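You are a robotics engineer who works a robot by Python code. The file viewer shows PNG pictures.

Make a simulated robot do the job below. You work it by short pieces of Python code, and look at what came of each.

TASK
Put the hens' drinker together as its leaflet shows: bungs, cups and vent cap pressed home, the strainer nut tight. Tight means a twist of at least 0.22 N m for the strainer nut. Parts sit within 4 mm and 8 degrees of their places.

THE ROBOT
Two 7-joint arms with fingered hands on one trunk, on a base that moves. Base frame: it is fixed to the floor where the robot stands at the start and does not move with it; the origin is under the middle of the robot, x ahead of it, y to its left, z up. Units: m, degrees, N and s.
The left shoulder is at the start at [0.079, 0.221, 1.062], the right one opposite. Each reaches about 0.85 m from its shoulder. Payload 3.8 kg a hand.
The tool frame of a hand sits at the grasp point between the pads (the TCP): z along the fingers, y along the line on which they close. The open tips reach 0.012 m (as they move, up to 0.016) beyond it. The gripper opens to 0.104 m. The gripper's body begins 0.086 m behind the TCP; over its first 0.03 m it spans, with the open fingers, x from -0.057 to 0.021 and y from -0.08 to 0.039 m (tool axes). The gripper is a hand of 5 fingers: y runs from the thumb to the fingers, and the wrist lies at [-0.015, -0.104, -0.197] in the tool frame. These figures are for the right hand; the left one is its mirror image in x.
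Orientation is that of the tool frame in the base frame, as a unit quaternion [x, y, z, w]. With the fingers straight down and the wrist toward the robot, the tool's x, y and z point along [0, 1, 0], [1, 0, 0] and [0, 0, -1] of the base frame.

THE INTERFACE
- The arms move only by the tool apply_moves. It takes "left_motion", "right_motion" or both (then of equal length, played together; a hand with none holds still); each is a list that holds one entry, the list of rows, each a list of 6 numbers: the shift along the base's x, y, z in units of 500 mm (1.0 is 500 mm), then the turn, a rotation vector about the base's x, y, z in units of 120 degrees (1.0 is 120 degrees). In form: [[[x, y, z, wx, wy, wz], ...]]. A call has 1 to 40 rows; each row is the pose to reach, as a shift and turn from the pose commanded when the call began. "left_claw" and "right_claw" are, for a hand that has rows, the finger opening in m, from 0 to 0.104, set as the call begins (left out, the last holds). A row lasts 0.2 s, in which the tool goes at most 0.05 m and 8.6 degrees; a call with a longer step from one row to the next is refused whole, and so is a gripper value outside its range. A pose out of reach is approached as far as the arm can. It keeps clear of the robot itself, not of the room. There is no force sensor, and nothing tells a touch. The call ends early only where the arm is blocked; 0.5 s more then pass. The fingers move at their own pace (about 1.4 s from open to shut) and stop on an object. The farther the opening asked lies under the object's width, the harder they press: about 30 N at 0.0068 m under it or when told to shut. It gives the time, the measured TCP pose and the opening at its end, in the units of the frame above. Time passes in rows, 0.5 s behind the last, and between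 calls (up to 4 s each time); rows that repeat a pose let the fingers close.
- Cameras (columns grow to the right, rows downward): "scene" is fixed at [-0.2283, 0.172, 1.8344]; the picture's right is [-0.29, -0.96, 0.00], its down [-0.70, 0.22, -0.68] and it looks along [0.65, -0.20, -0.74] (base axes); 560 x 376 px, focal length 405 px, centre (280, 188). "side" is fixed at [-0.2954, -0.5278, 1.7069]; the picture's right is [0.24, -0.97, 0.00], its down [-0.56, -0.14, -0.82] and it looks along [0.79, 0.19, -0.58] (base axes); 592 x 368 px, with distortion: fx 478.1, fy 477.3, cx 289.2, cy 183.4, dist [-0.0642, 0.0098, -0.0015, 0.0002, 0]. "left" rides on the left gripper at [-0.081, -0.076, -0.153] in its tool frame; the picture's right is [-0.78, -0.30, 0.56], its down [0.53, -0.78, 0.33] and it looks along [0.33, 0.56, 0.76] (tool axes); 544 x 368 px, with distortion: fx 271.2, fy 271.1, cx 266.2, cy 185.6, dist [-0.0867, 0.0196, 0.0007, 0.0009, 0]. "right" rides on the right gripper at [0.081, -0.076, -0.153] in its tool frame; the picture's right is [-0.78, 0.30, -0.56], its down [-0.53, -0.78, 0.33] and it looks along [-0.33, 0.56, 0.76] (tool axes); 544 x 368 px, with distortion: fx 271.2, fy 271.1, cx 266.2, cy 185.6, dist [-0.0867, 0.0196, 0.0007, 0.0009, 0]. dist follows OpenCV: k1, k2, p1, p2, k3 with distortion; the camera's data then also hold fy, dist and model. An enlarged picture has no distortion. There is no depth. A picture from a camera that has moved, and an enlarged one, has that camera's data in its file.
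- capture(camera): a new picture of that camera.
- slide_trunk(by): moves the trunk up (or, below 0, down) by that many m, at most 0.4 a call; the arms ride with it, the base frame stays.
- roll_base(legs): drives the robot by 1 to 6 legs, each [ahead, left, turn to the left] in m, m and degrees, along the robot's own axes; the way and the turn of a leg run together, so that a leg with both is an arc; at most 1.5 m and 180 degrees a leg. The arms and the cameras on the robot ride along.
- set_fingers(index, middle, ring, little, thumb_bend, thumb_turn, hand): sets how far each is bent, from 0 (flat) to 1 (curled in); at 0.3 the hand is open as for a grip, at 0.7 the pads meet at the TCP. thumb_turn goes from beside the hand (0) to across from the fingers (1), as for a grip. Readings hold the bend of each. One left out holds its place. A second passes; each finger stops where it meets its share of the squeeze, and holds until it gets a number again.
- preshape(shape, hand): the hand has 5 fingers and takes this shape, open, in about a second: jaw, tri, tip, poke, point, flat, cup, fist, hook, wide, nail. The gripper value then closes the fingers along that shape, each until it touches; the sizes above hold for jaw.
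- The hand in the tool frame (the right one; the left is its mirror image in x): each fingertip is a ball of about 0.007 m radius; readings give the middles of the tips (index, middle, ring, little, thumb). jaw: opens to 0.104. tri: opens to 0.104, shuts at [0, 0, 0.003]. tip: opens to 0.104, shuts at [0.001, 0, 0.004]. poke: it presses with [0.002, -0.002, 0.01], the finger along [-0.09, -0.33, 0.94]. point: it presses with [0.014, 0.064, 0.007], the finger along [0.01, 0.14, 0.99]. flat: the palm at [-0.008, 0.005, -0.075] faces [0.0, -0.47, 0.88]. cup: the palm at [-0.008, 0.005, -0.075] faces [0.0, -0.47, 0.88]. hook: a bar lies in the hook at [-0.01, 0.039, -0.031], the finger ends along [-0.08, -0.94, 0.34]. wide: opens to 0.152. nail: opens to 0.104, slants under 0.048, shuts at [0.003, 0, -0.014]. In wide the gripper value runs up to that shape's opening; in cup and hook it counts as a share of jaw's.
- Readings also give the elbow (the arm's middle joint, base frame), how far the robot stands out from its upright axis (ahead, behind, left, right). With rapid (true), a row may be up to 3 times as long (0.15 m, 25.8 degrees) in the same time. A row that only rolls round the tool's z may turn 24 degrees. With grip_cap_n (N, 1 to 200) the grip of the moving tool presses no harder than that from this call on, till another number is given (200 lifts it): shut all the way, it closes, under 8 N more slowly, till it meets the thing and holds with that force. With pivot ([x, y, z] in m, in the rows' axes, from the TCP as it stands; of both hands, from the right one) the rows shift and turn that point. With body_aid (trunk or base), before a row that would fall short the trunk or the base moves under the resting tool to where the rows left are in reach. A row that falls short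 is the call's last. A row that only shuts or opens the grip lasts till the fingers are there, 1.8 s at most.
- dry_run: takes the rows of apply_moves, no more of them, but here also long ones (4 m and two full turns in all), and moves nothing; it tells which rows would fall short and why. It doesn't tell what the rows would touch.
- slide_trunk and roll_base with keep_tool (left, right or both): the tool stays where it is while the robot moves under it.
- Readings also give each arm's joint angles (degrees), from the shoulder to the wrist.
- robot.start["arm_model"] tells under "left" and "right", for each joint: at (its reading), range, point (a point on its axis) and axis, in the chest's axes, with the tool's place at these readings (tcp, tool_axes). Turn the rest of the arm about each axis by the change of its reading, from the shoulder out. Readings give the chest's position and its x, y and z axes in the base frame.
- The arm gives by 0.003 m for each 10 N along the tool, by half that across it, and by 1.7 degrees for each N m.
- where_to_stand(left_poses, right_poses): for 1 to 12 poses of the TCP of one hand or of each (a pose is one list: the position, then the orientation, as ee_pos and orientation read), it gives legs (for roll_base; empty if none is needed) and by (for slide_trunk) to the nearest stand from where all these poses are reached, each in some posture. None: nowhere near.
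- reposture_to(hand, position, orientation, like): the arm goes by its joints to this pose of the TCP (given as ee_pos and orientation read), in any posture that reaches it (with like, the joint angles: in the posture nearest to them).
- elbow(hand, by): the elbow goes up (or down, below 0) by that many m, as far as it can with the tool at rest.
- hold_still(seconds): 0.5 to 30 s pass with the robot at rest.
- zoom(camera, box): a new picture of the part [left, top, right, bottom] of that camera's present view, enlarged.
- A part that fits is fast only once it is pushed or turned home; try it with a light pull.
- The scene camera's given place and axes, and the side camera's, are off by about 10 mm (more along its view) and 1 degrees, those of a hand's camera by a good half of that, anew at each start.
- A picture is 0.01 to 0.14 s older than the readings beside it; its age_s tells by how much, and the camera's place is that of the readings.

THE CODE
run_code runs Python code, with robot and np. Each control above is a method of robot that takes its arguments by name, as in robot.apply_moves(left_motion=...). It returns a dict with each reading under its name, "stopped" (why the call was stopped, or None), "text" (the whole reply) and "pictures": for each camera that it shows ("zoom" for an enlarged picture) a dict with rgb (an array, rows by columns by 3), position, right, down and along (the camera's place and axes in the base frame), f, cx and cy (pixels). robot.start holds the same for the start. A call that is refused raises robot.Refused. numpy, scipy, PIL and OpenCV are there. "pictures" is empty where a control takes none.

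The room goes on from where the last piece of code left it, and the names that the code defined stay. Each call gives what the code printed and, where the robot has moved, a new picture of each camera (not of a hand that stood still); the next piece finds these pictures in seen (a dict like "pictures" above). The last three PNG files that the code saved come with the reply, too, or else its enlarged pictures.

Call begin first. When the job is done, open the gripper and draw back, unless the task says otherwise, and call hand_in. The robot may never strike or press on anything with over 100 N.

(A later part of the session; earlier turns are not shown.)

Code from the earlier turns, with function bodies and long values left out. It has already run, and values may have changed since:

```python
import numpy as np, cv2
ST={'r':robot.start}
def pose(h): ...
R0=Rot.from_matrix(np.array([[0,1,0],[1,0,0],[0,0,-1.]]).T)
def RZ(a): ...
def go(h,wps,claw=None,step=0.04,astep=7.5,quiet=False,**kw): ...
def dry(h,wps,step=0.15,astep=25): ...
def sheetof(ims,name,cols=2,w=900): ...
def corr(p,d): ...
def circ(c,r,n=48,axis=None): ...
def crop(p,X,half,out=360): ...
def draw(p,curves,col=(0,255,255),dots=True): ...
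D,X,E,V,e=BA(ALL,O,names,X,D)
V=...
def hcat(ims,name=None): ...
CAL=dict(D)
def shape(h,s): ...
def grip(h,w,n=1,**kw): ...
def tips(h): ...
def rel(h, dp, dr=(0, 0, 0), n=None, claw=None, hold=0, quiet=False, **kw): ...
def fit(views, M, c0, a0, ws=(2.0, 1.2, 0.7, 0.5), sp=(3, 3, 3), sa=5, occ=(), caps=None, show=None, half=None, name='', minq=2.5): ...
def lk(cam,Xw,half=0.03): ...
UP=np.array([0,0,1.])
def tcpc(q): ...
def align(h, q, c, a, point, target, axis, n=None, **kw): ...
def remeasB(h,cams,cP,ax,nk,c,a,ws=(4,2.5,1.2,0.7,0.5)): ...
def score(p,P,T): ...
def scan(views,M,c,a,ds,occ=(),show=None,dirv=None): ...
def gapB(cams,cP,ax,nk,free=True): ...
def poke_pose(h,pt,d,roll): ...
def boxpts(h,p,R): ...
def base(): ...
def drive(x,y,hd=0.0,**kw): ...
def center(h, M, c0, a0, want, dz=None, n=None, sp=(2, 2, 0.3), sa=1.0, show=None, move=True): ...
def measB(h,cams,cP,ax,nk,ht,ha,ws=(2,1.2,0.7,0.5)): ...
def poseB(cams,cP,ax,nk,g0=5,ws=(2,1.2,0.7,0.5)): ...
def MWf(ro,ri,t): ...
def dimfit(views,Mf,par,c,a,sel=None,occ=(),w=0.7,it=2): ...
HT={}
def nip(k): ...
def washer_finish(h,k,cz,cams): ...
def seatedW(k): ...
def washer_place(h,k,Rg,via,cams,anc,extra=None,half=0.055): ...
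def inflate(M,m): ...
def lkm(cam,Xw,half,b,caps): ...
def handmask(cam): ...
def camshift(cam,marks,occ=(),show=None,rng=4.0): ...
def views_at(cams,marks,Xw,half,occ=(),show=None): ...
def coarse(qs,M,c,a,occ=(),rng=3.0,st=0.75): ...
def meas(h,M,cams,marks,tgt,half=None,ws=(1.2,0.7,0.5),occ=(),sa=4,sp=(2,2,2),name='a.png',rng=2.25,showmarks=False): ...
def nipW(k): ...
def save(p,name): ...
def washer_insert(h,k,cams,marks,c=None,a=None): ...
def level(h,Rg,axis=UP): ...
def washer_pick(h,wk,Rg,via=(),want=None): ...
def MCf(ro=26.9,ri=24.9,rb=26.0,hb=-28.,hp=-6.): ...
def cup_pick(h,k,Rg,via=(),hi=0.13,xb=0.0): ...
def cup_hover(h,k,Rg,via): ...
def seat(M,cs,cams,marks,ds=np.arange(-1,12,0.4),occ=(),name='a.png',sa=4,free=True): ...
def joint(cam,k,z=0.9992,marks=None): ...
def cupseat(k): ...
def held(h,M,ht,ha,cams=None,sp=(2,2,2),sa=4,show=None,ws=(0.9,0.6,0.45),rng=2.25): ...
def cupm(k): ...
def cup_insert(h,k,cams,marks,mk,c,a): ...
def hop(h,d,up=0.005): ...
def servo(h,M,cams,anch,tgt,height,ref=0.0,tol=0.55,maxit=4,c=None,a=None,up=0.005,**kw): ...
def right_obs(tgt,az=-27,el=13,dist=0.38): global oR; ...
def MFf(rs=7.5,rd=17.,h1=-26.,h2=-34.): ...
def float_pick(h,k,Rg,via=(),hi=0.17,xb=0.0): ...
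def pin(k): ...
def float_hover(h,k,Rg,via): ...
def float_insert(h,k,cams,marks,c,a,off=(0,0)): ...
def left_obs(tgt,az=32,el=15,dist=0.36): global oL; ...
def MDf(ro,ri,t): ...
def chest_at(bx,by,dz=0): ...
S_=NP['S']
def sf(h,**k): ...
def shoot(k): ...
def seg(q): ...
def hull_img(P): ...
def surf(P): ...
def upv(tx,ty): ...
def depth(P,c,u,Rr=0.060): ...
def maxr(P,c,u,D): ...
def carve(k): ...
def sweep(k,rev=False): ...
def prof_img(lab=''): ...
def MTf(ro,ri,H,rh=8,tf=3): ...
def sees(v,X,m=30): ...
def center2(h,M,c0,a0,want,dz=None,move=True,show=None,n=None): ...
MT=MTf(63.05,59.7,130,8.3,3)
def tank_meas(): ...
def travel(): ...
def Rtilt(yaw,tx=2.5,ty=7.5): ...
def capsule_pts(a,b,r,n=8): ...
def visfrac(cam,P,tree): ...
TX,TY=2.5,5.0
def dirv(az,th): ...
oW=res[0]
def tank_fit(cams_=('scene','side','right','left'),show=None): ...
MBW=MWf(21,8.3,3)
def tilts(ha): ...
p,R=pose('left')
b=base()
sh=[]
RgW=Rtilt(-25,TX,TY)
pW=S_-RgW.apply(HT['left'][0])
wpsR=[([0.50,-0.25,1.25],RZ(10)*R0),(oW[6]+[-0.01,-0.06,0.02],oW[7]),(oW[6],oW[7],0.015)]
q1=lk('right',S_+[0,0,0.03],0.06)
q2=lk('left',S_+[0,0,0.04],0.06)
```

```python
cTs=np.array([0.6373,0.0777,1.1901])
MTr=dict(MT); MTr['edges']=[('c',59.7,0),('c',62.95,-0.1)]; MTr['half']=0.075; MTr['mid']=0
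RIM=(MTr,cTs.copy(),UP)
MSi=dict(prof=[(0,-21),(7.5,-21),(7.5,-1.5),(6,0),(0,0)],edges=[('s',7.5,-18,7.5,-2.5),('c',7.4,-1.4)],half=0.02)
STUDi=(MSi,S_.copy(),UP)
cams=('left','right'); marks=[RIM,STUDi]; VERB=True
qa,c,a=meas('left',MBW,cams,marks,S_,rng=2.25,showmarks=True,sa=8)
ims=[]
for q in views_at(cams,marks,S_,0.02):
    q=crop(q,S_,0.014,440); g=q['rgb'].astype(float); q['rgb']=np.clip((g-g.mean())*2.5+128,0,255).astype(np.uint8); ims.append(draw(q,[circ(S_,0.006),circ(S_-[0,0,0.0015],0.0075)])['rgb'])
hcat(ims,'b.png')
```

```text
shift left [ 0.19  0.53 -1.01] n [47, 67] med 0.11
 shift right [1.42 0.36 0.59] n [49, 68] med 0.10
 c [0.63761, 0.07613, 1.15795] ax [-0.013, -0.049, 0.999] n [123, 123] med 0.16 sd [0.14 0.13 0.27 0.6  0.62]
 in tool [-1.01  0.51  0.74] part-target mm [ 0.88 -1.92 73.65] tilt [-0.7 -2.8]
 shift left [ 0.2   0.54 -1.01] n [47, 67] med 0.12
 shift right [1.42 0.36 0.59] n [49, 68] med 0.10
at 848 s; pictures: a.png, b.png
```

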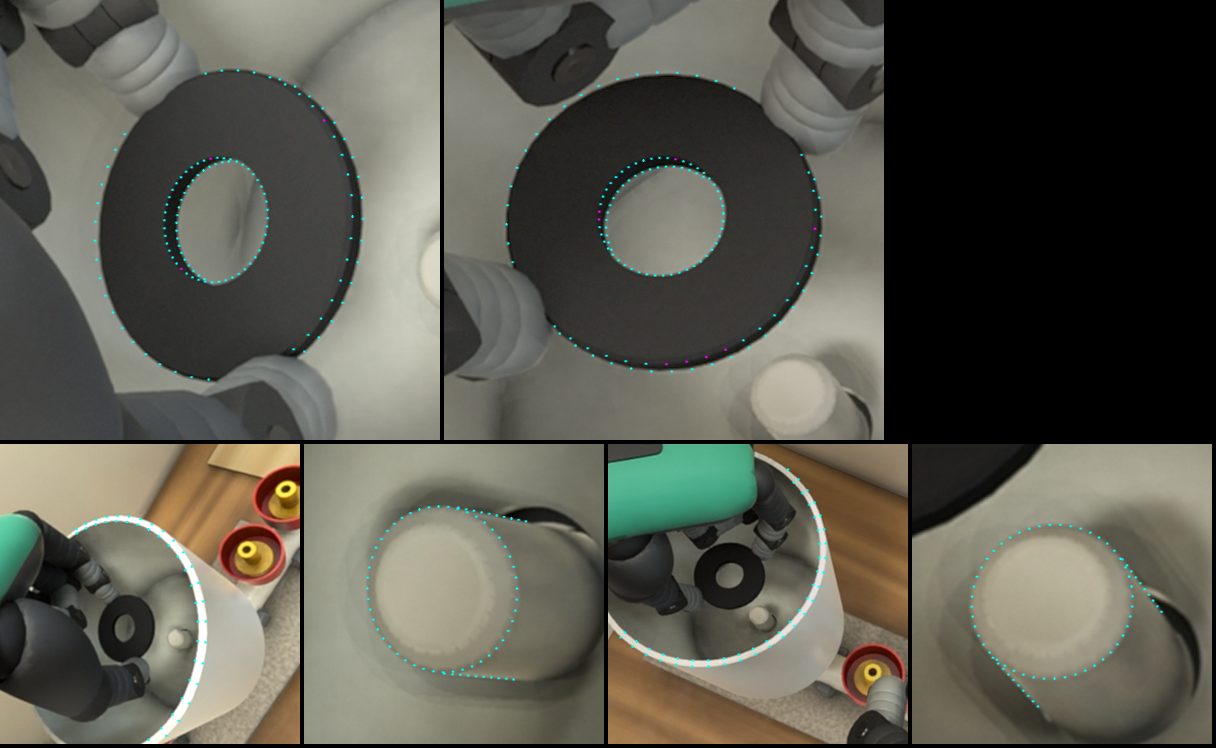

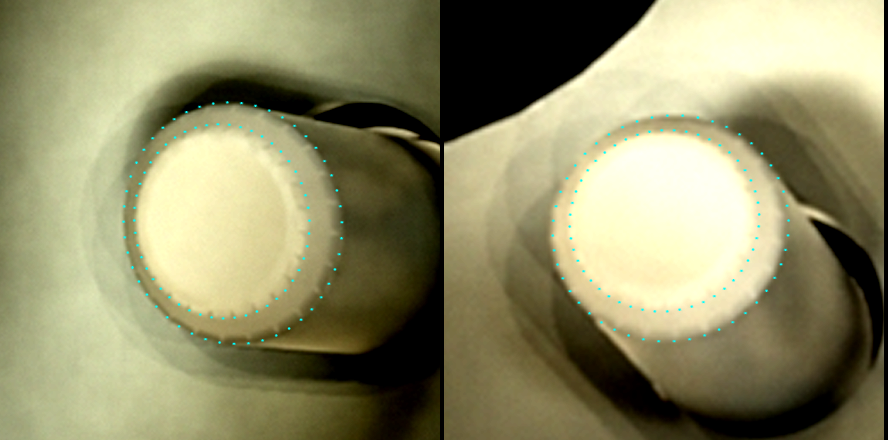

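```python
VERB=False
aT_=a+(UP-a)*0.5; aT_/=np.linalg.norm(aT_)
align('left',qa[0],c,a,c,S_+[0,0,0.045],aT_,n=5)
qa,c,a=meas('left',MBW,cams,marks,S_,rng=2.25,sa=8,name='a.png')
HTW=HT['left']
def wmeas(name='b.png'):
    # hand pose from the left camera on the rim, washer pose from the right camera
    x,b_=camshift('left',[RIM,cupm('N3'),cupm('N4')]); qL=corr(b_,CAL['left']); qL['cam']='left'; qL['position']=qL['position']+x/1000
    pc,Rt=tcpc(qL); c1=pc+Rt.apply(HTW[0]); a1=Rt.apply(HTW[1]); print('  from left cam',((c1-S_)*1000).round(2),np.degrees(a1[:2]).round(1))
    q=views_at(['right'],marks,c1,0.035,occ=[(MBW,c1,a1)])[0]; sh=[]
    c0=coarse([q],MBW,c1,a1,marks,1.5,0.5)
    c2,a2=fit([q],MBW,c0,a1,ws=(1.0,0.7,0.5),sp=(2,2,0.2),sa=2,occ=marks,minq=1.0); 
    d=(c2-q['position']); c2=c2+d*(c1[2]-c2[2])/d[2]
    print('  from right cam',((c2-S_)*1000).round(2),np.degrees(a2[:2]).round(1))
    q=crop(q,c2,0.028,640); g=q['rgb'].astype(float); q['rgb']=(255*np.clip(g/np.percentile(g,85),0,1)**0.7).astype(np.uint8)
    q2=draw(q,[circ(c2+a2*0.0015,0.0083,axis=a2),circ(c2-a2*0.0015,0.0083,axis=a2),circ(c2+a2*0.0013,0.0206,axis=a2)]); q2=draw(q2,[circ(S_-[0,0,0.0015],0.0075)],(255,255,0))
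    hcat([q['rgb'],q2['rgb']],name); return c1,c2,a2
c1,c2,a2=wmeas()
rel('left',np.r_[(S_-c)[:2],S_[2]+0.010-c[2]],n=6)
c1,c2,a2=wmeas('c.png')
```

```text
move mm [ -0.87   1.94 -28.68] deg [-1.4   0.36 -0.  ]
left t=849.0 [0.6365 0.081  1.1304] rot [  4.6   1.3 -25.2] w 0.0359 J [118.9, 51.5, -99.7, 83.2, 95.8, -66.1, 5.9] stopped: None
 c [0.63658, 0.07872, 1.12981] ax [-0.004, -0.03, 1.0] n [129, 127] med 0.13 sd [0.11 0.1  0.22 0.57 0.62]
 in tool [-1.38  0.29  0.19] part-target mm [-0.15  0.67 45.51] tilt [-0.2 -1.7]
  from left cam [-0.23  0.74 46.2 ] [-0.2 -1.7]
 c [0.63644, 0.07828, 1.13048] ax [0.001, -0.036, 0.999] n [123] med 0.12 sd [0.11 0.12 0.2  1.08 0.72]
  from right cam [-0.29  0.22 46.2 ] [ 0.  -2.1]
left t=850.5 [0.6371 0.0781 1.0943] rot [  4.    1.4 -25.2] w 0.0359 J [115.3, 53.0, -100.2, 85.7, 93.6, -62.4, 7.3] stopped: None
  from left cam [-0.38 -0.75 10.51] [-0.1 -1.4]
 c [0.63639, 0.07686, 1.0943] ax [-0.003, -0.024, 1.0] n [105] med 0.12 sd [0.09 0.11 0.2  1.15 0.98]
  from right cam [-0.43 -1.4  10.51] [-0.2 -1.4]
at 851 s; pictures: scene, left, side, a.png, b.png, c.png
```

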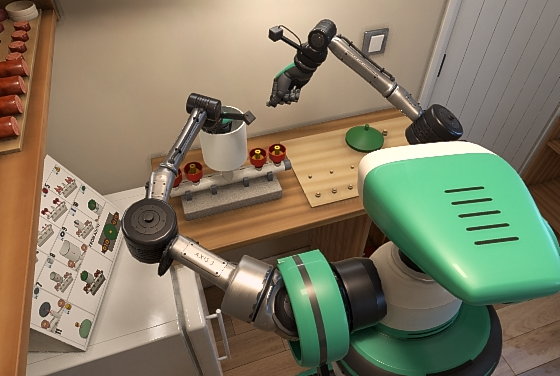

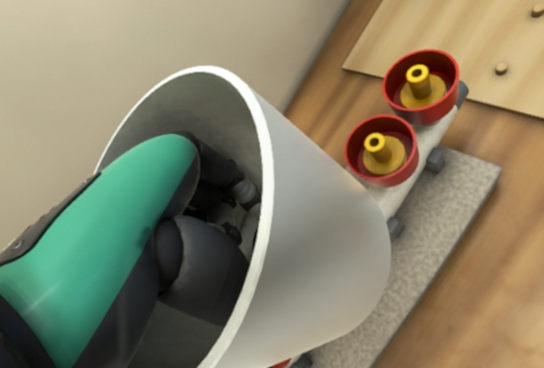

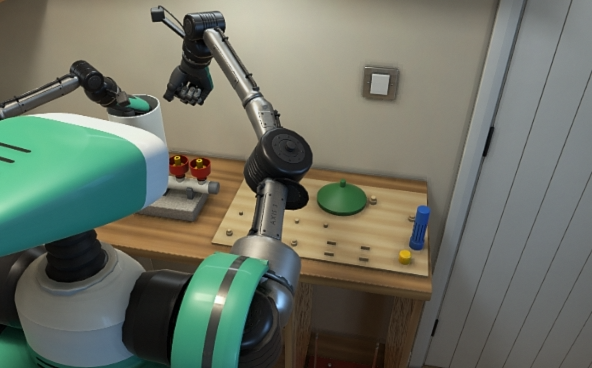

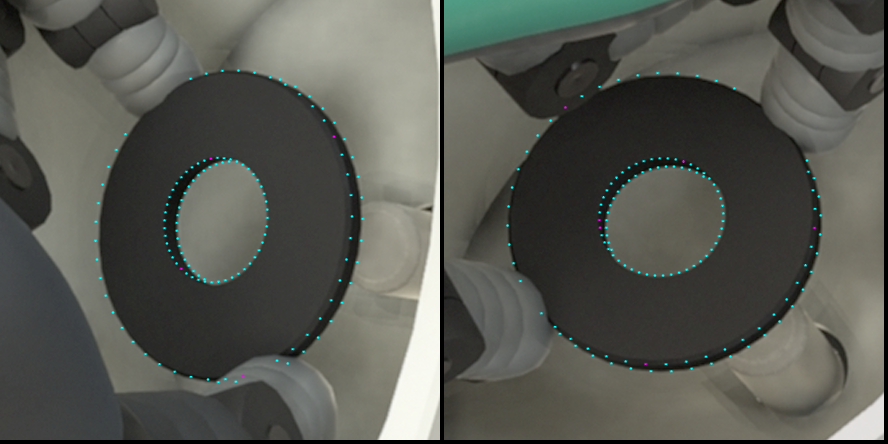

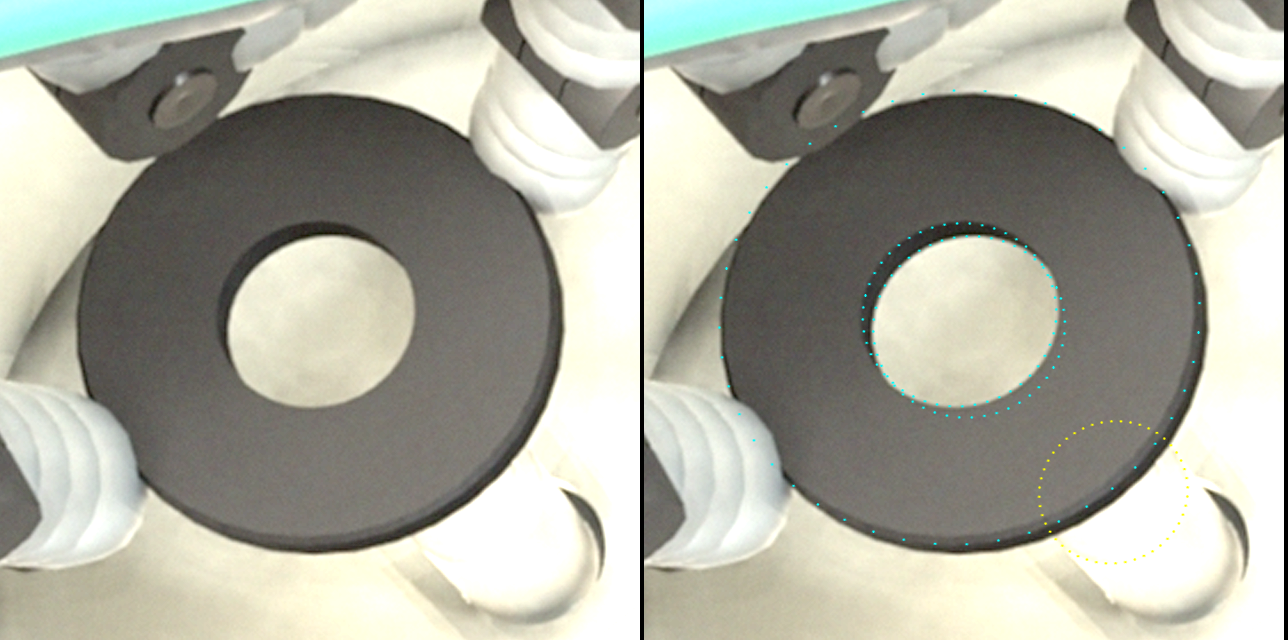

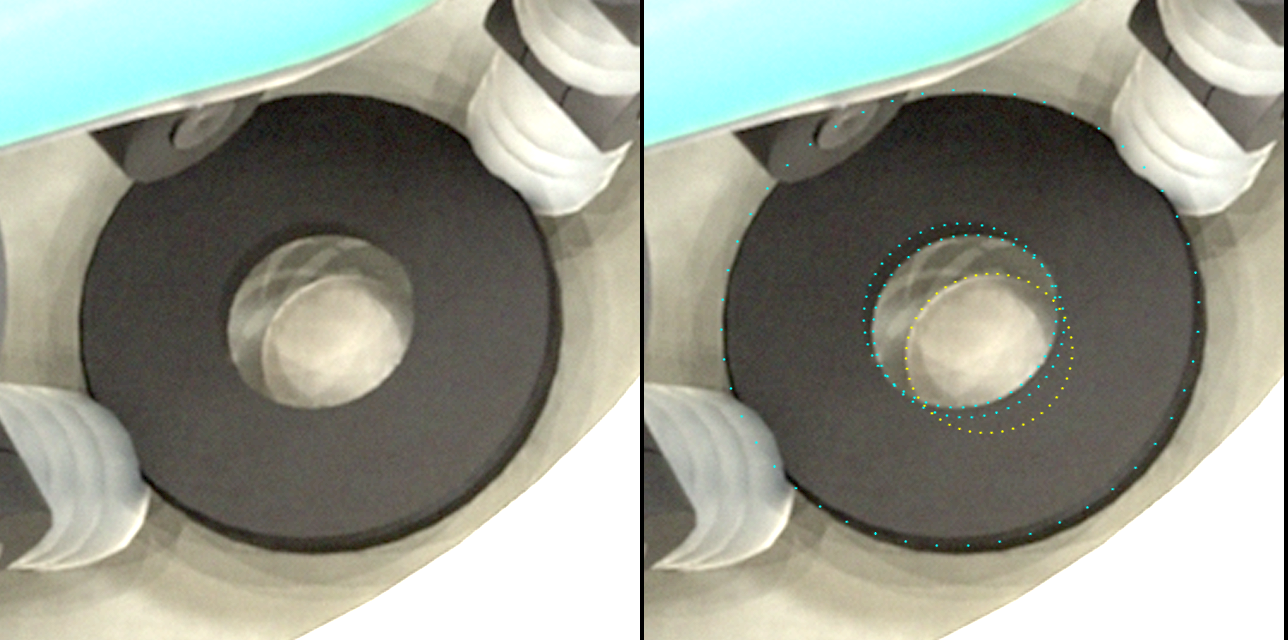

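```python
rel('left',[0.0004,0.0011,-0.0065],n=3)
c1,c2,a2=wmeas('c.png')
e=((c1+c2)/2-S_)*1000
if np.linalg.norm(e[:2])>0.6:
    hop('left',np.r_[-0.8*e[:2]/1000,0],0.004); c1,c2,a2=wmeas('c.png')
```

```text
left t=851.4 [0.6352 0.0805 1.0885] rot [  3.9   1.5 -25.2] w 0.0359 J [114.8, 53.3, -100.3, 85.9, 93.3, -61.9, 7.2] stopped: None
  from left cam [-0.16  0.63  5.03] [ 0.1 -1.4]
 c [0.63656, 0.07829, 1.08881] ax [0.008, -0.027, 1.0] n [107] med 0.10 sd [0.09 0.1  0.2  1.11 0.74]
  from right cam [-0.26  0.03  5.03] [ 0.4 -1.5]
at 851 s; pictures: scene, left, side, c.png
```

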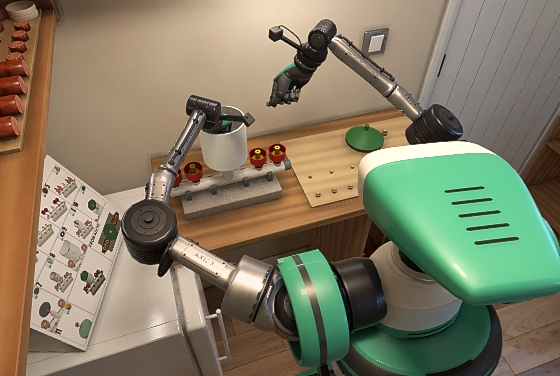

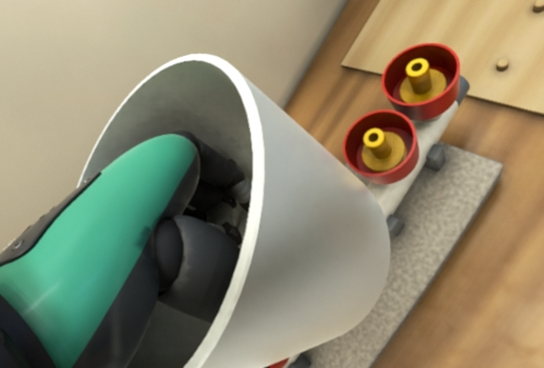

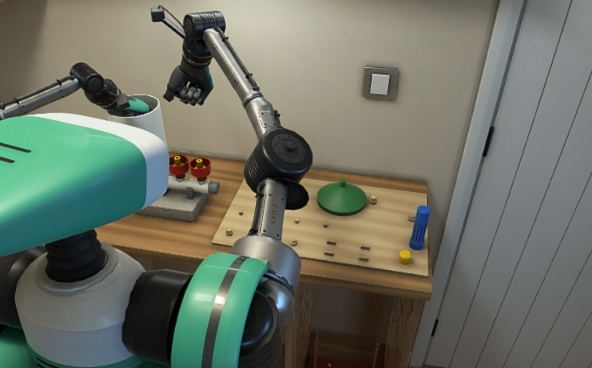

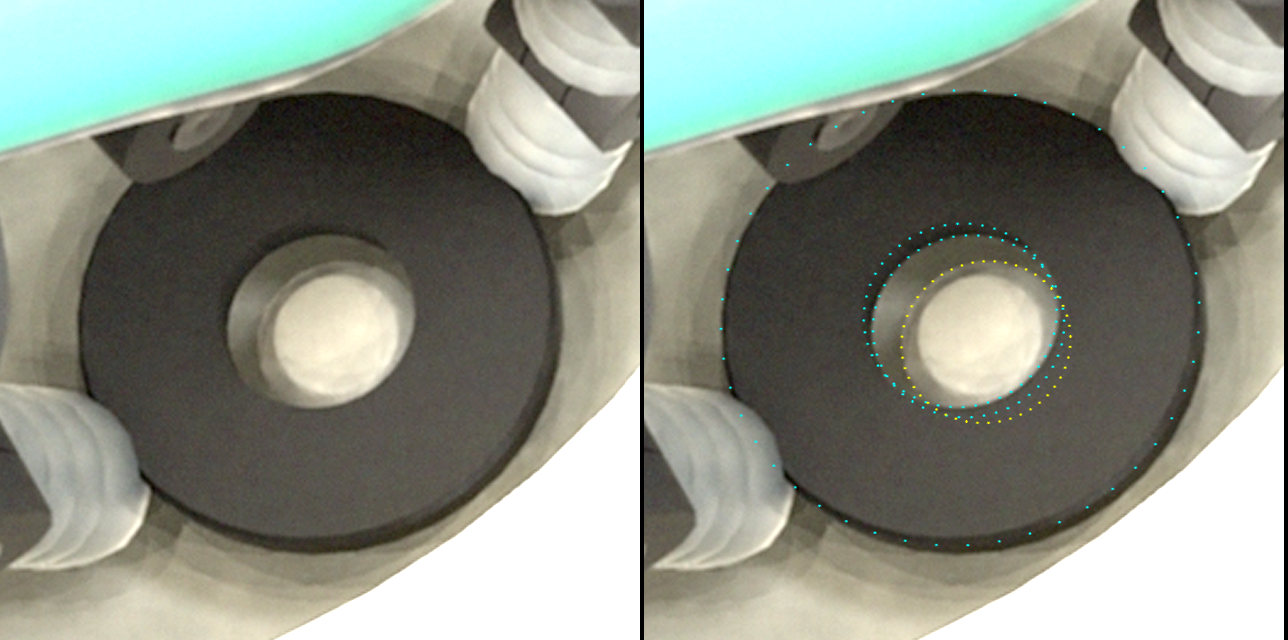

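```python
rel('left',[0.0001,-0.0001,-0.009],n=6); tips('left')
c1,c2,a2=wmeas('c.png'); tank_fit(('scene','side'))
```

```text
left t=853.2 [0.6368 0.0787 1.0794] rot [  4.    1.4 -25.2] w 0.0358 J [117.0, 53.1, -103.8, 86.4, 94.4, -60.0, 7.6] stopped: None
tip 0.0358 [0.56, 0.98, 0.99, 1.0, 0.55, 1.0] [[0.0003, 0.0242, 0.0042], [0.0079, -0.0032, -0.0541], [0.0253, -0.0063, -0.062], [0.0366, -0.007, -0.0677], [0.0006, -0.0284, 0.0029]]
  from left cam [ 0.19 -0.67 -4.9 ] [ 0.1 -1.3]
 c [0.63684, 0.07638, 1.08041] ax [-0.016, -0.031, 0.999] n [67] med 0.17 sd [0.12 0.15 0.2  1.65 1.51]
  from right cam [ 0.28 -1.29 -4.9 ] [-0.9 -1.8]
 c [0.63728, 0.07794, 1.18984] ax [0.001, 0.003, 1.0] n [108, 88] med 0.10 sd [0.13 0.07 0.1  0.07 0.05]
at 853 s; pictures: scene, left, side, c.png
```

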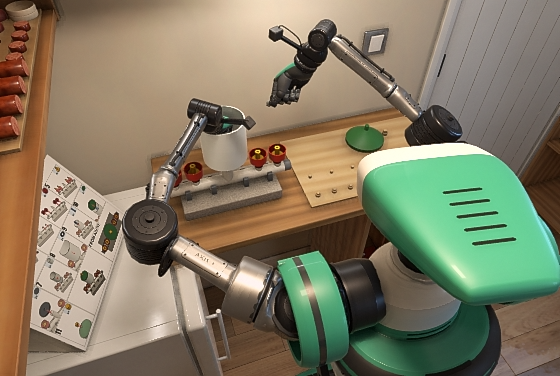

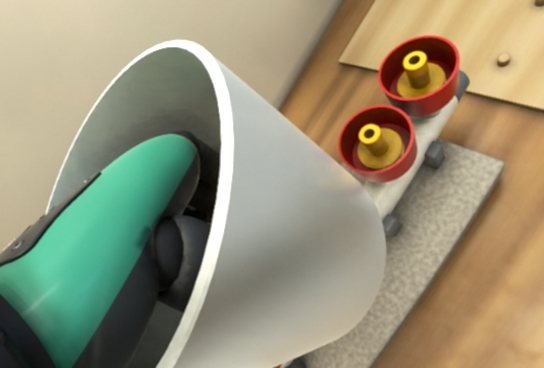

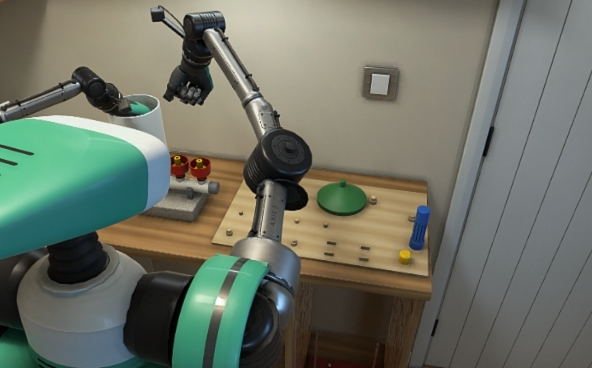

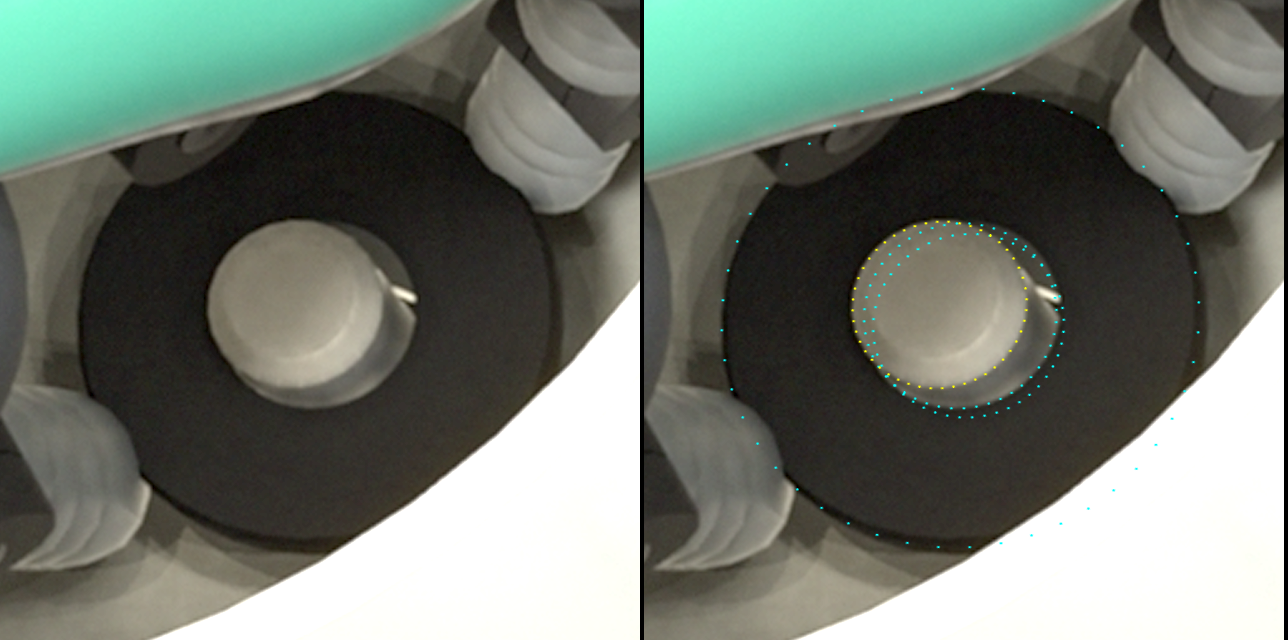

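```python
grip('left',0.047,n=3); tips('left')
rel('left',[0,0,0.02],n=4); rel('left',[0,0,0.11],n=6)
cs=np.r_[S_[:2],1.0648]
c,a=seat(MBW,cs,('left','right'),[RIM,STUDi],ds=np.arange(-3,18,0.5)); cBWs=c
```

```text
tip 0.0455 [0.51, 0.93, 0.95, 0.96, 0.53, 1.0] [[-0.0001, 0.0304, 0.0035], [0.0078, -0.0046, -0.0473], [0.0242, -0.0067, -0.0561], [0.036, -0.0084, -0.0625], [0.0004, -0.0316, 0.003]]
left t=856.0 [0.6355 0.0791 1.1   ] rot [  4.1   1.3 -25.2] w 0.0455 J [118.2, 52.7, -102.4, 85.5, 95.3, -62.4, 7.0] stopped: None
left t=857.7 [0.636  0.0784 1.2105] rot [  4.1   1.3 -25.2] w 0.0455 J [125.4, 45.9, -96.9, 73.2, 100.8, -75.0, 2.1] stopped: None
 scan best 0.00 mm, score 1.11 (median 0.66)
 c [0.63701, 0.07751, 1.06499] ax [-0.034, -0.017, 0.999] n [95, 72] med 0.12 sd [0.1  0.13 0.41 0.84 0.95]
  off seat mm [ 0.28 -0.54  0.19] tilt [-2. -1.]
at 858 s; pictures: scene, left, side, a.png
```

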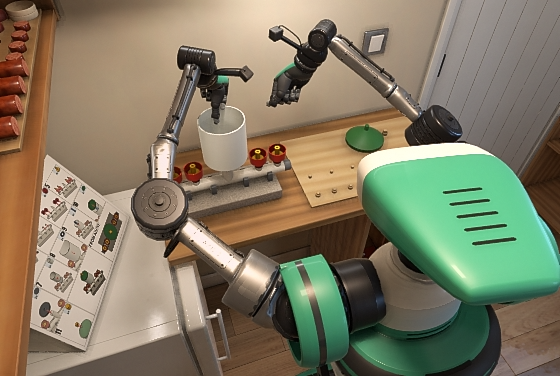

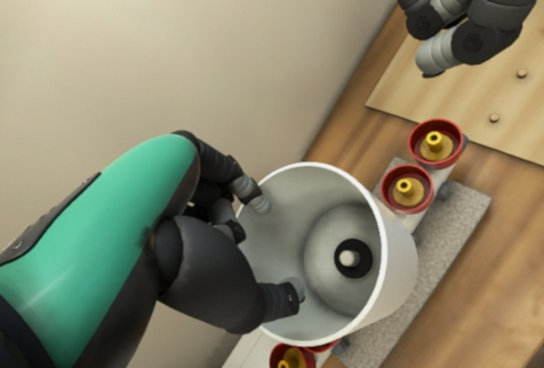

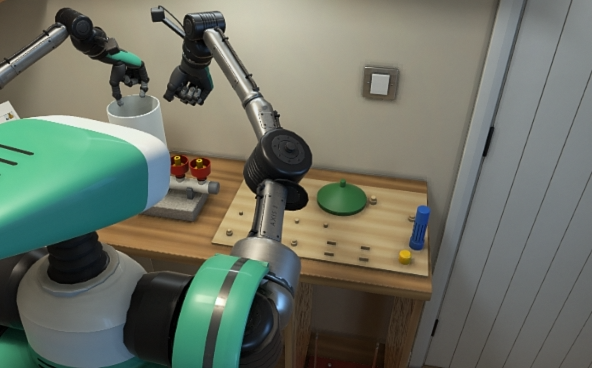

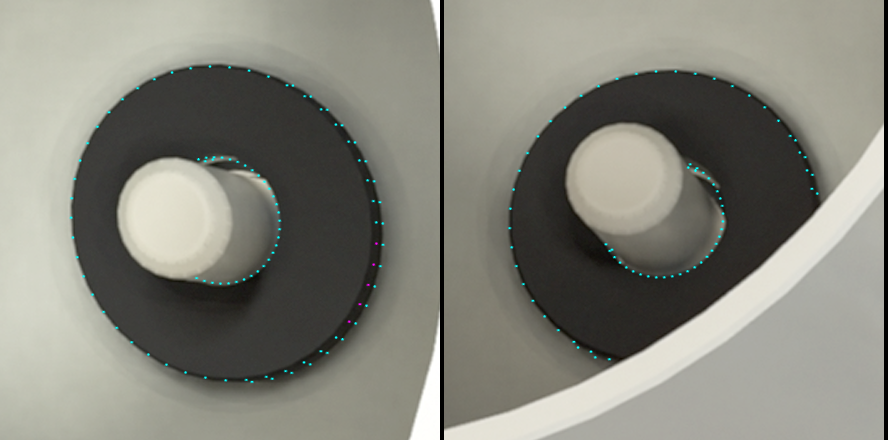

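```python
go('right',[(oW[6]+[-0.01,-0.06,0.02],oW[7]),([0.50,-0.25,1.25],RZ(10)*R0)],quiet=True)
travel(); shape('left','tri'); grip('left',0.046,grip_cap_n=12); drive(0.05,-0.60)
def MSTf(r1,r2,H,hb): return dict(prof=[(0,0),(r1,0),(r1,-H+hb),(r2,-H+hb),(r2,-H),(0,-H)],edges=[('c',r1-0.5,-0.5),('s',r1,-H+hb+2,r1,-2),('c',r2-0.3,-H+hb-0.3),('s',r2,-H+2,r2,-H+hb-2),('c',r2-0.4,-H+0.5)],half=0.065,mid=-H/2,ns=16)
cST=X['ST'].copy()
vs=[v for v in V if sees(v,cST,40) and sees(v,cST-[0,0,0.116],40)]; print(len(vs)); sh=[]
c,a=fit(vs,MSTf(15,17,116,24),cST,UP,show=sh); print(dimfit(vs,MSTf,[15,17,116,24],c,a,w=1.5))
RgS=RZ(-30)*R0
go('left',[(cST+[-0.02,0.03,0.15],RgS),(cST+[0,0,0.04],RgS,0.025)])
q=lk('left',cST-[0,0,0.05],0.08); q2=lk('right',cST-[0,0,0.058],0.08); fit([q],MSTf(15,17,116,24),cST,UP,show=sh); fit([q2],MSTf(15,17,116,24),cST,UP,show=sh); sheetof(sh,'a.png',4,440)
```

```text
base [0.0537, -0.6055, 0.2] None L [0.5122, -0.4334, 1.2383] R [0.4949, -0.9062, 1.1582]
6
 c [0.60944, -0.63483, 1.02523] ax [-0.009, 0.011, 1.0] n [164, 162, 47, 107, 164, 164] med 0.24 sd [0.07 0.08 0.07 0.05 0.05]
dims [ 14.987   16.7236 115.7515  23.5767] c [ 0.6094 -0.6347  1.0251] med 0.1931234805532636
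(array([ 14.987 ,  16.7236, 115.7515,  23.5767]), array([ 0.6094, -0.6347,  1.0251]))
left t=872.2 [ 0.6104 -0.6364  1.0625] rot [  0.   0. -30.] w 0.0467 J [117.0, 24.1, -103.8, 90.8, 85.6, -55.3, 41.7] stopped: None
 c [0.61142, -0.63465, 1.02521] ax [-0.004, 0.002, 1.0] n [153] med 0.16 sd [0.44 0.15 0.75 0.15 0.09]
 c [0.61086, -0.63562, 1.02279] ax [-0.006, -0.003, 1.0] n [162] med 0.16 sd [0.67 0.68 0.85 0.18 0.16]
at 872 s; pictures: scene, right, left, side, a.png
```

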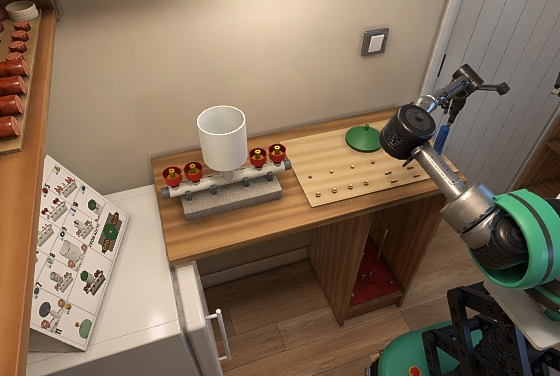

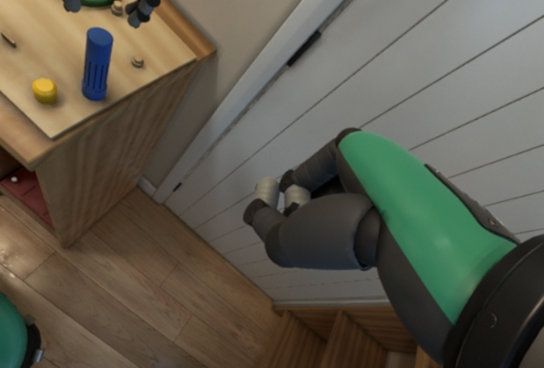

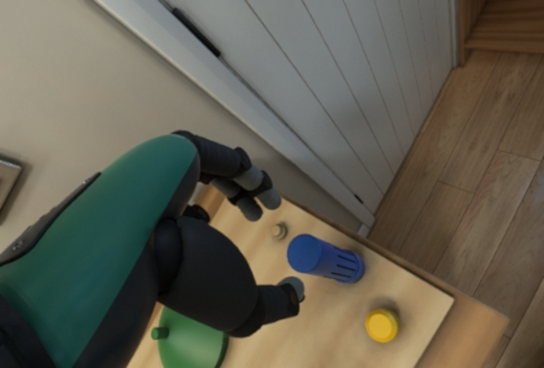

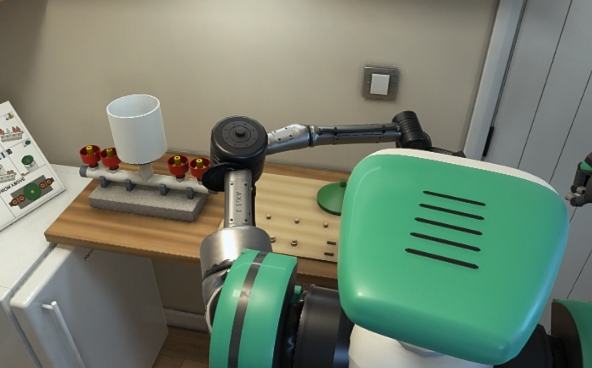

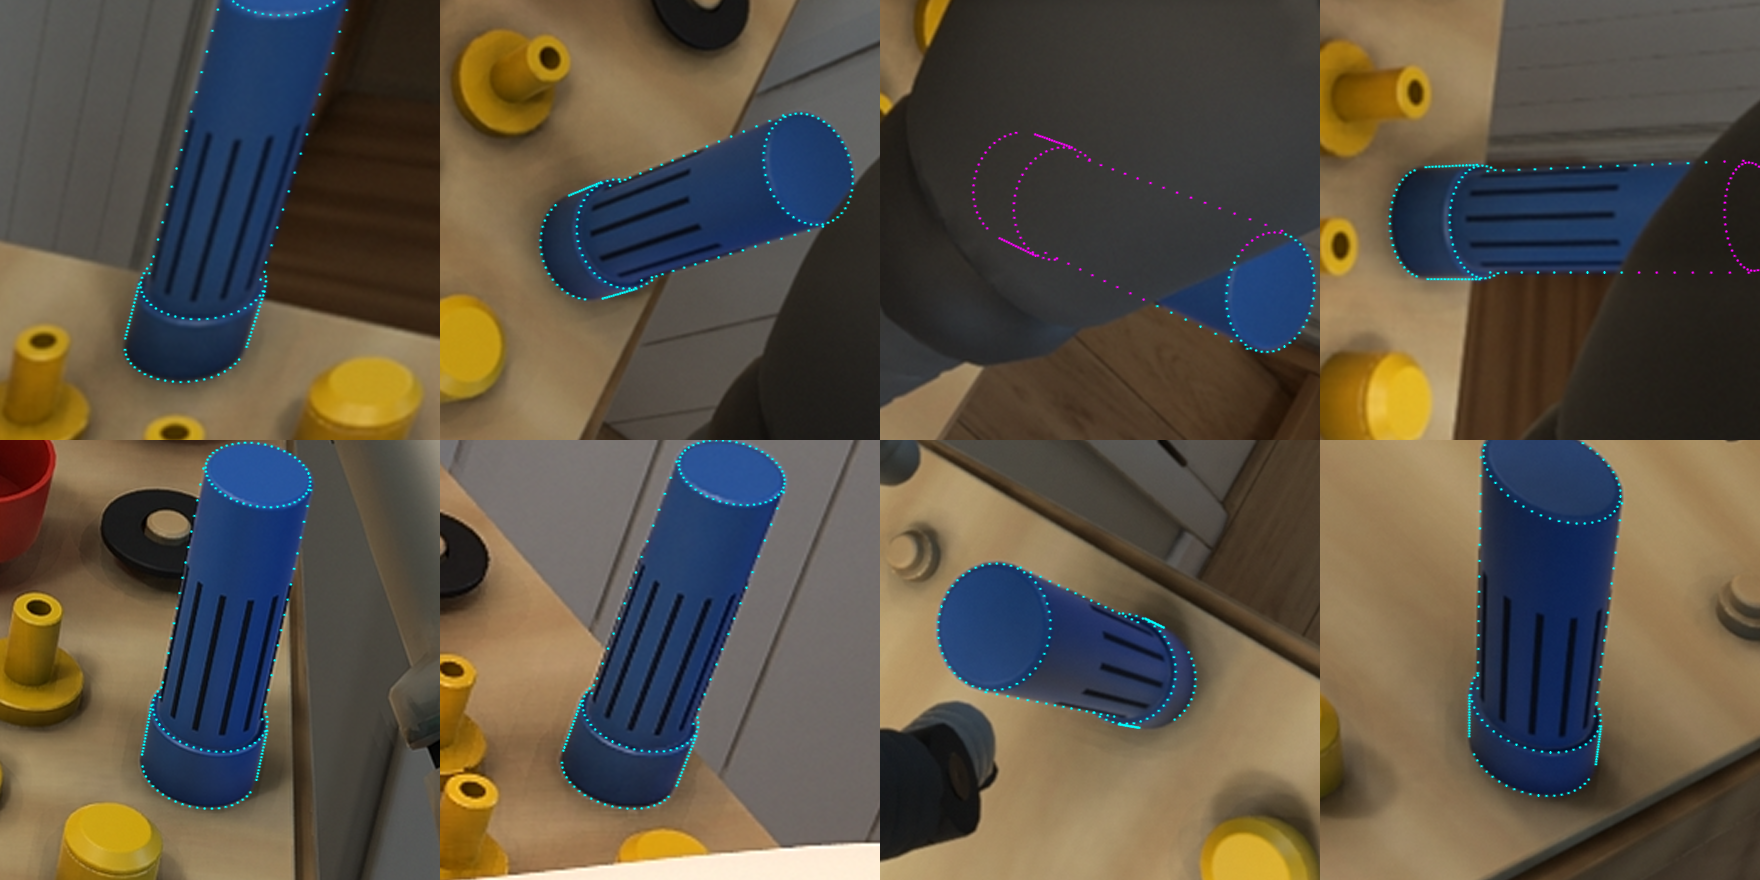

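```python
MST=MSTf(15,16.8,116,23.5); cST=np.array([0.6100,-0.6346,1.0255]); wantS=np.array([0.0006,0.001,-0.014])
center2('left',MST,cST,UP,wantS,dz=-0.03); center2('left',MST,cST,UP,wantS); sh=[]
d=center2('left',MST,cST,UP,wantS,move=False,show=sh)
if np.abs(d[:2]).max()>0.0008: rel('left',d*0.7,n=1)
grip('left',0.0,grip_cap_n=12,n=2); tips('left')
HT['left']=held('left',MST,wantS,[0,0,-1],show=sh,ws=(2,1,0.6),rng=3)
rel('left',[0,0,0.02],n=4); tips('left')
HT['left']=held('left',MST,*HT['left'],show=sh,ws=(2,1,0.6),rng=3,sa=6); hcat([s['rgb'] for s in sh],'a.png')
```

```text
c [0.61178, -0.63456, 1.0246] ax [-0.001, 0.003, 1.0] n [153] med 0.20 sd [0.19 0.11 0.28 0.1  0.09]
  in tool [ 0.1768  1.0429 39.7083] need [ -0.1935  -0.3956 -53.7082]
left t=873.7 [ 0.6099 -0.6362  1.0333] rot [  0.   0. -30.] w 0.0467 J [114.4, 24.1, -105.2, 91.8, 81.8, -53.1, 43.9] stopped: None
 c [0.60974, -0.63641, 1.02347] ax [-0.003, 0.002, 1.0] n [153] med 0.19 sd [0.21 0.1  0.27 0.11 0.08]
  in tool [0.1189 0.5727 9.6125] need [ -0.6031  -0.2075 -23.6127]
left t=874.8 [ 0.6088 -0.6346  1.0111] rot [  0.   0. -30.] w 0.0467 J [112.3, 24.2, -106.3, 92.7, 78.7, -51.4, 46.0] stopped: None
 c [0.60944, -0.63496, 1.02421] ax [-0.012, -0.001, 1.0] n [153] med 0.19 sd [0.2  0.1  0.25 0.1  0.08]
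  in tool [ -0.1159   1.0579 -15.1768] need [-0.3101 -0.6482  1.1766]
tri 0.0233 [0.62, 0.63, 0.97, 0.98, 0.59, 1.0] [[-0.0093, 0.0167, 0.0042], [0.0084, 0.0168, 0.0038], [0.0244, -0.0067, -0.0582], [0.0356, -0.0072, -0.0653], [0.0001, -0.0203, 0.003]]
 c [0.6099, -0.63402, 1.023] ax [0.0, 0.01, 1.0] n [144] med 0.20 sd [0.36 0.14 0.49 0.13 0.09]
  in tool mm [  0.9    1.12 -14.04] [ 0.0096 -0.003  -0.9999]
left t=877.7 [ 0.6089 -0.6348  1.0304] rot [  0.1  -0.1 -30. ] w 0.023 J [113.7, 24.3, -105.5, 92.3, 80.9, -52.6, 44.5] stopped: None
tri 0.023 [0.63, 0.63, 1.0, 1.0, 0.59, 1.0] [[-0.0081, 0.0167, 0.0041], [0.0081, 0.0159, 0.0035], [0.0246, -0.0047, -0.0647], [0.037, -0.0061, -0.0699], [0.0001, -0.0203, 0.003]]
 c [0.60923, -0.6351, 1.0455] ax [0.005, 0.023, 1.0] n [146] med 0.24 sd [0.37 0.15 0.49 0.14 0.11]
  in tool mm [  0.81   0.63 -14.16] [ 0.0232 -0.0052 -0.9997]
at 878 s; pictures: scene, left, side, a.png
```

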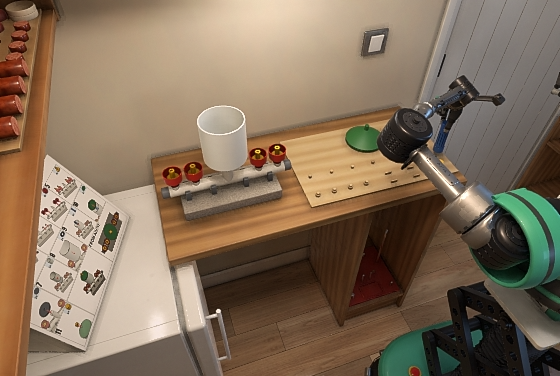

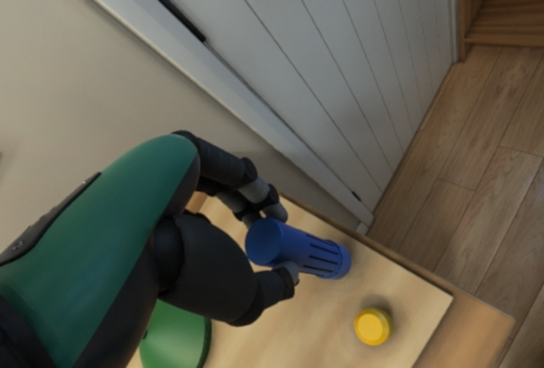

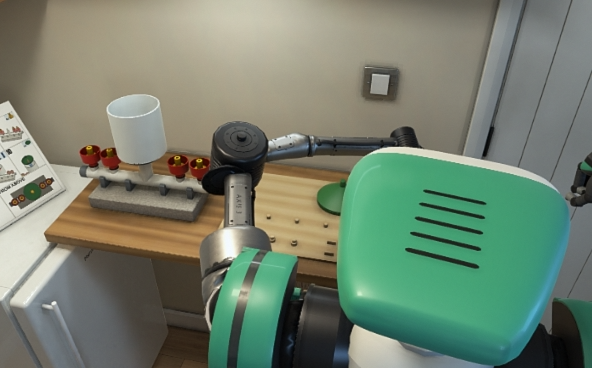

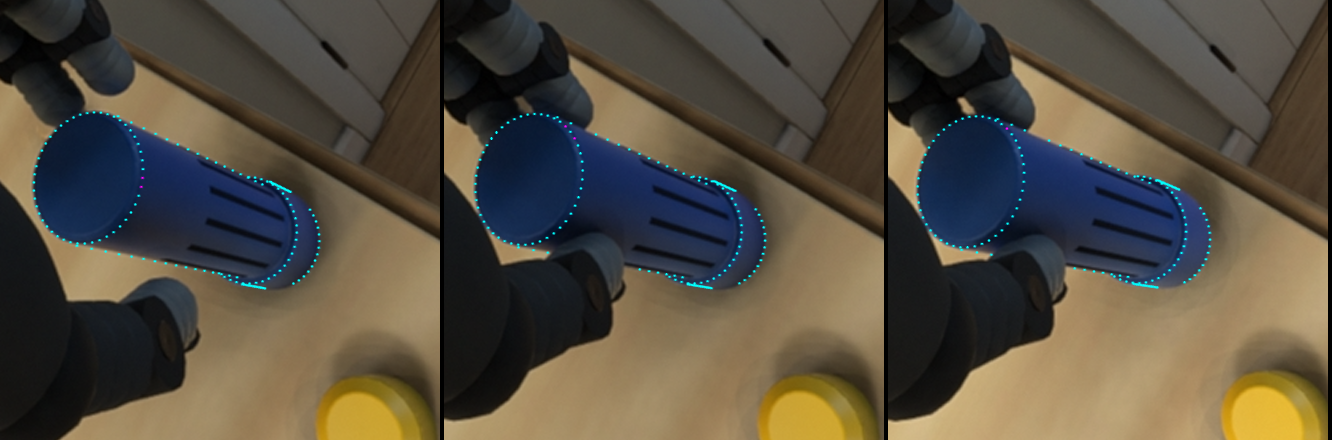

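```python
p,R=pose('left'); b=base(); Rg=level('left',RZ(-25)*R0)
wps=[(p+[0,0.01,0.08],None,0.02),([b[0]+0.53,b[1]+0.17,1.32],Rg,0.035)]
dry('left',wps); go('left',wps); tips('left'); print(ST['r']['left_elbow'])
drive(0.03,-0.17); print(ST['r']['left_elbow'])
sh=[]; HT['left']=held('left',MST,*HT['left'],show=sh,ws=(2,1,0.6),rng=3,sa=6)
Rg=level('left',RZ(-25)*R0); pS=S_+[0,0,0.116]-Rg.apply(HT['left'][0])
wps=[(np.r_[pS[:2],1.32],Rg,0.02),(pS+[0,0,0.03],Rg,0.02)]
dry('left',wps); go('left',wps); print(ST['r']['left_elbow'])
go('right',wpsR)
WASH=(MBW,np.r_[0.6370,0.0775,1.0648],UP)
cams=('left','right'); marks=[RIM,STUDi,WASH]; VERB=True
qa,c,a=meas('left',MST,cams,marks,S_,rng=2.25,showmarks=True,sa=4); print('foot-stud',((c-a*0.116-S_)*1000).round(2))
```

```text
every row is in reach
left fingertips at the last pose, as now bent (base frame): [[0.594, -0.451, 1.316], [0.601, -0.436, 1.316], [0.589, -0.413, 1.385], [0.593, -0.402, 1.391], [0.564, -0.427, 1.317]]
left t=881.1 [ 0.5833 -0.4362  1.3207] rot [  1.5   0.2 -25. ] w 0.023 J [135.2, 41.0, -89.8, 77.4, 104.2, -86.2, 15.0] stopped: None
tri 0.023 [0.63, 0.63, 1.0, 1.0, 0.59, 1.0] [[-0.0081, 0.0167, 0.0041], [0.0081, 0.0159, 0.0035], [0.0246, -0.0047, -0.0647], [0.037, -0.0061, -0.0699], [0.0001, -0.0203, 0.003]]
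[0.2738, -0.2135, 1.3382]
base [0.0273, -0.1727, 0.2] None L [0.5618, -0.0027, 1.3196] R [0.4717, -0.4716, 1.159]
[0.255, 0.2218, 1.3411]
 c [0.56119, -0.0012, 1.33486] ax [-0.017, -0.009, 1.0] n [143] med 0.15 sd [0.35 0.16 0.46 0.13 0.09]
  in tool mm [  1.04   0.99 -13.85] [ 0.0094 -0.0169 -0.9998]
every row is in reach
left fingertips at the last pose, as now bent (base frame): [[0.645, 0.062, 1.213], [0.652, 0.078, 1.213], [0.641, 0.101, 1.283], [0.645, 0.112, 1.288], [0.615, 0.086, 1.215]]
left t=887.4 [0.634  0.0788 1.2194] rot [  0.9   0.7 -25.2] w 0.0217 J [124.7, 46.9, -94.2, 72.0, 102.2, -75.8, 1.4] stopped: None
[0.2637, 0.2427, 1.2891]
right t=891.1 [ 0.573  -0.0552  1.2253] rot [24.4 26.4  1.1] w 0.0956 J [109.2, -1.6, -61.5, 46.1, 86.3, -94.6, 57.4] stopped: None
 shift left [-0.83 -0.62 -0.86] n [58, 66] med 0.17
 shift right [0.55 1.76 1.05] n [72, 30, 56] med 0.09
 c [0.63559, 0.07869, 1.23226] ax [0.004, -0.008, 1.0] n [147, 148] med 0.23 sd [0.11 0.12 0.19 0.08 0.07]
 in tool [  0.59   0.95 -14.36] part-target mm [ -1.14   0.64 147.96] tilt [ 0.2 -0.4]
foot-stud [-1.63  1.54 31.97]
at 891 s; pictures: scene, right, left, side, a.png
```

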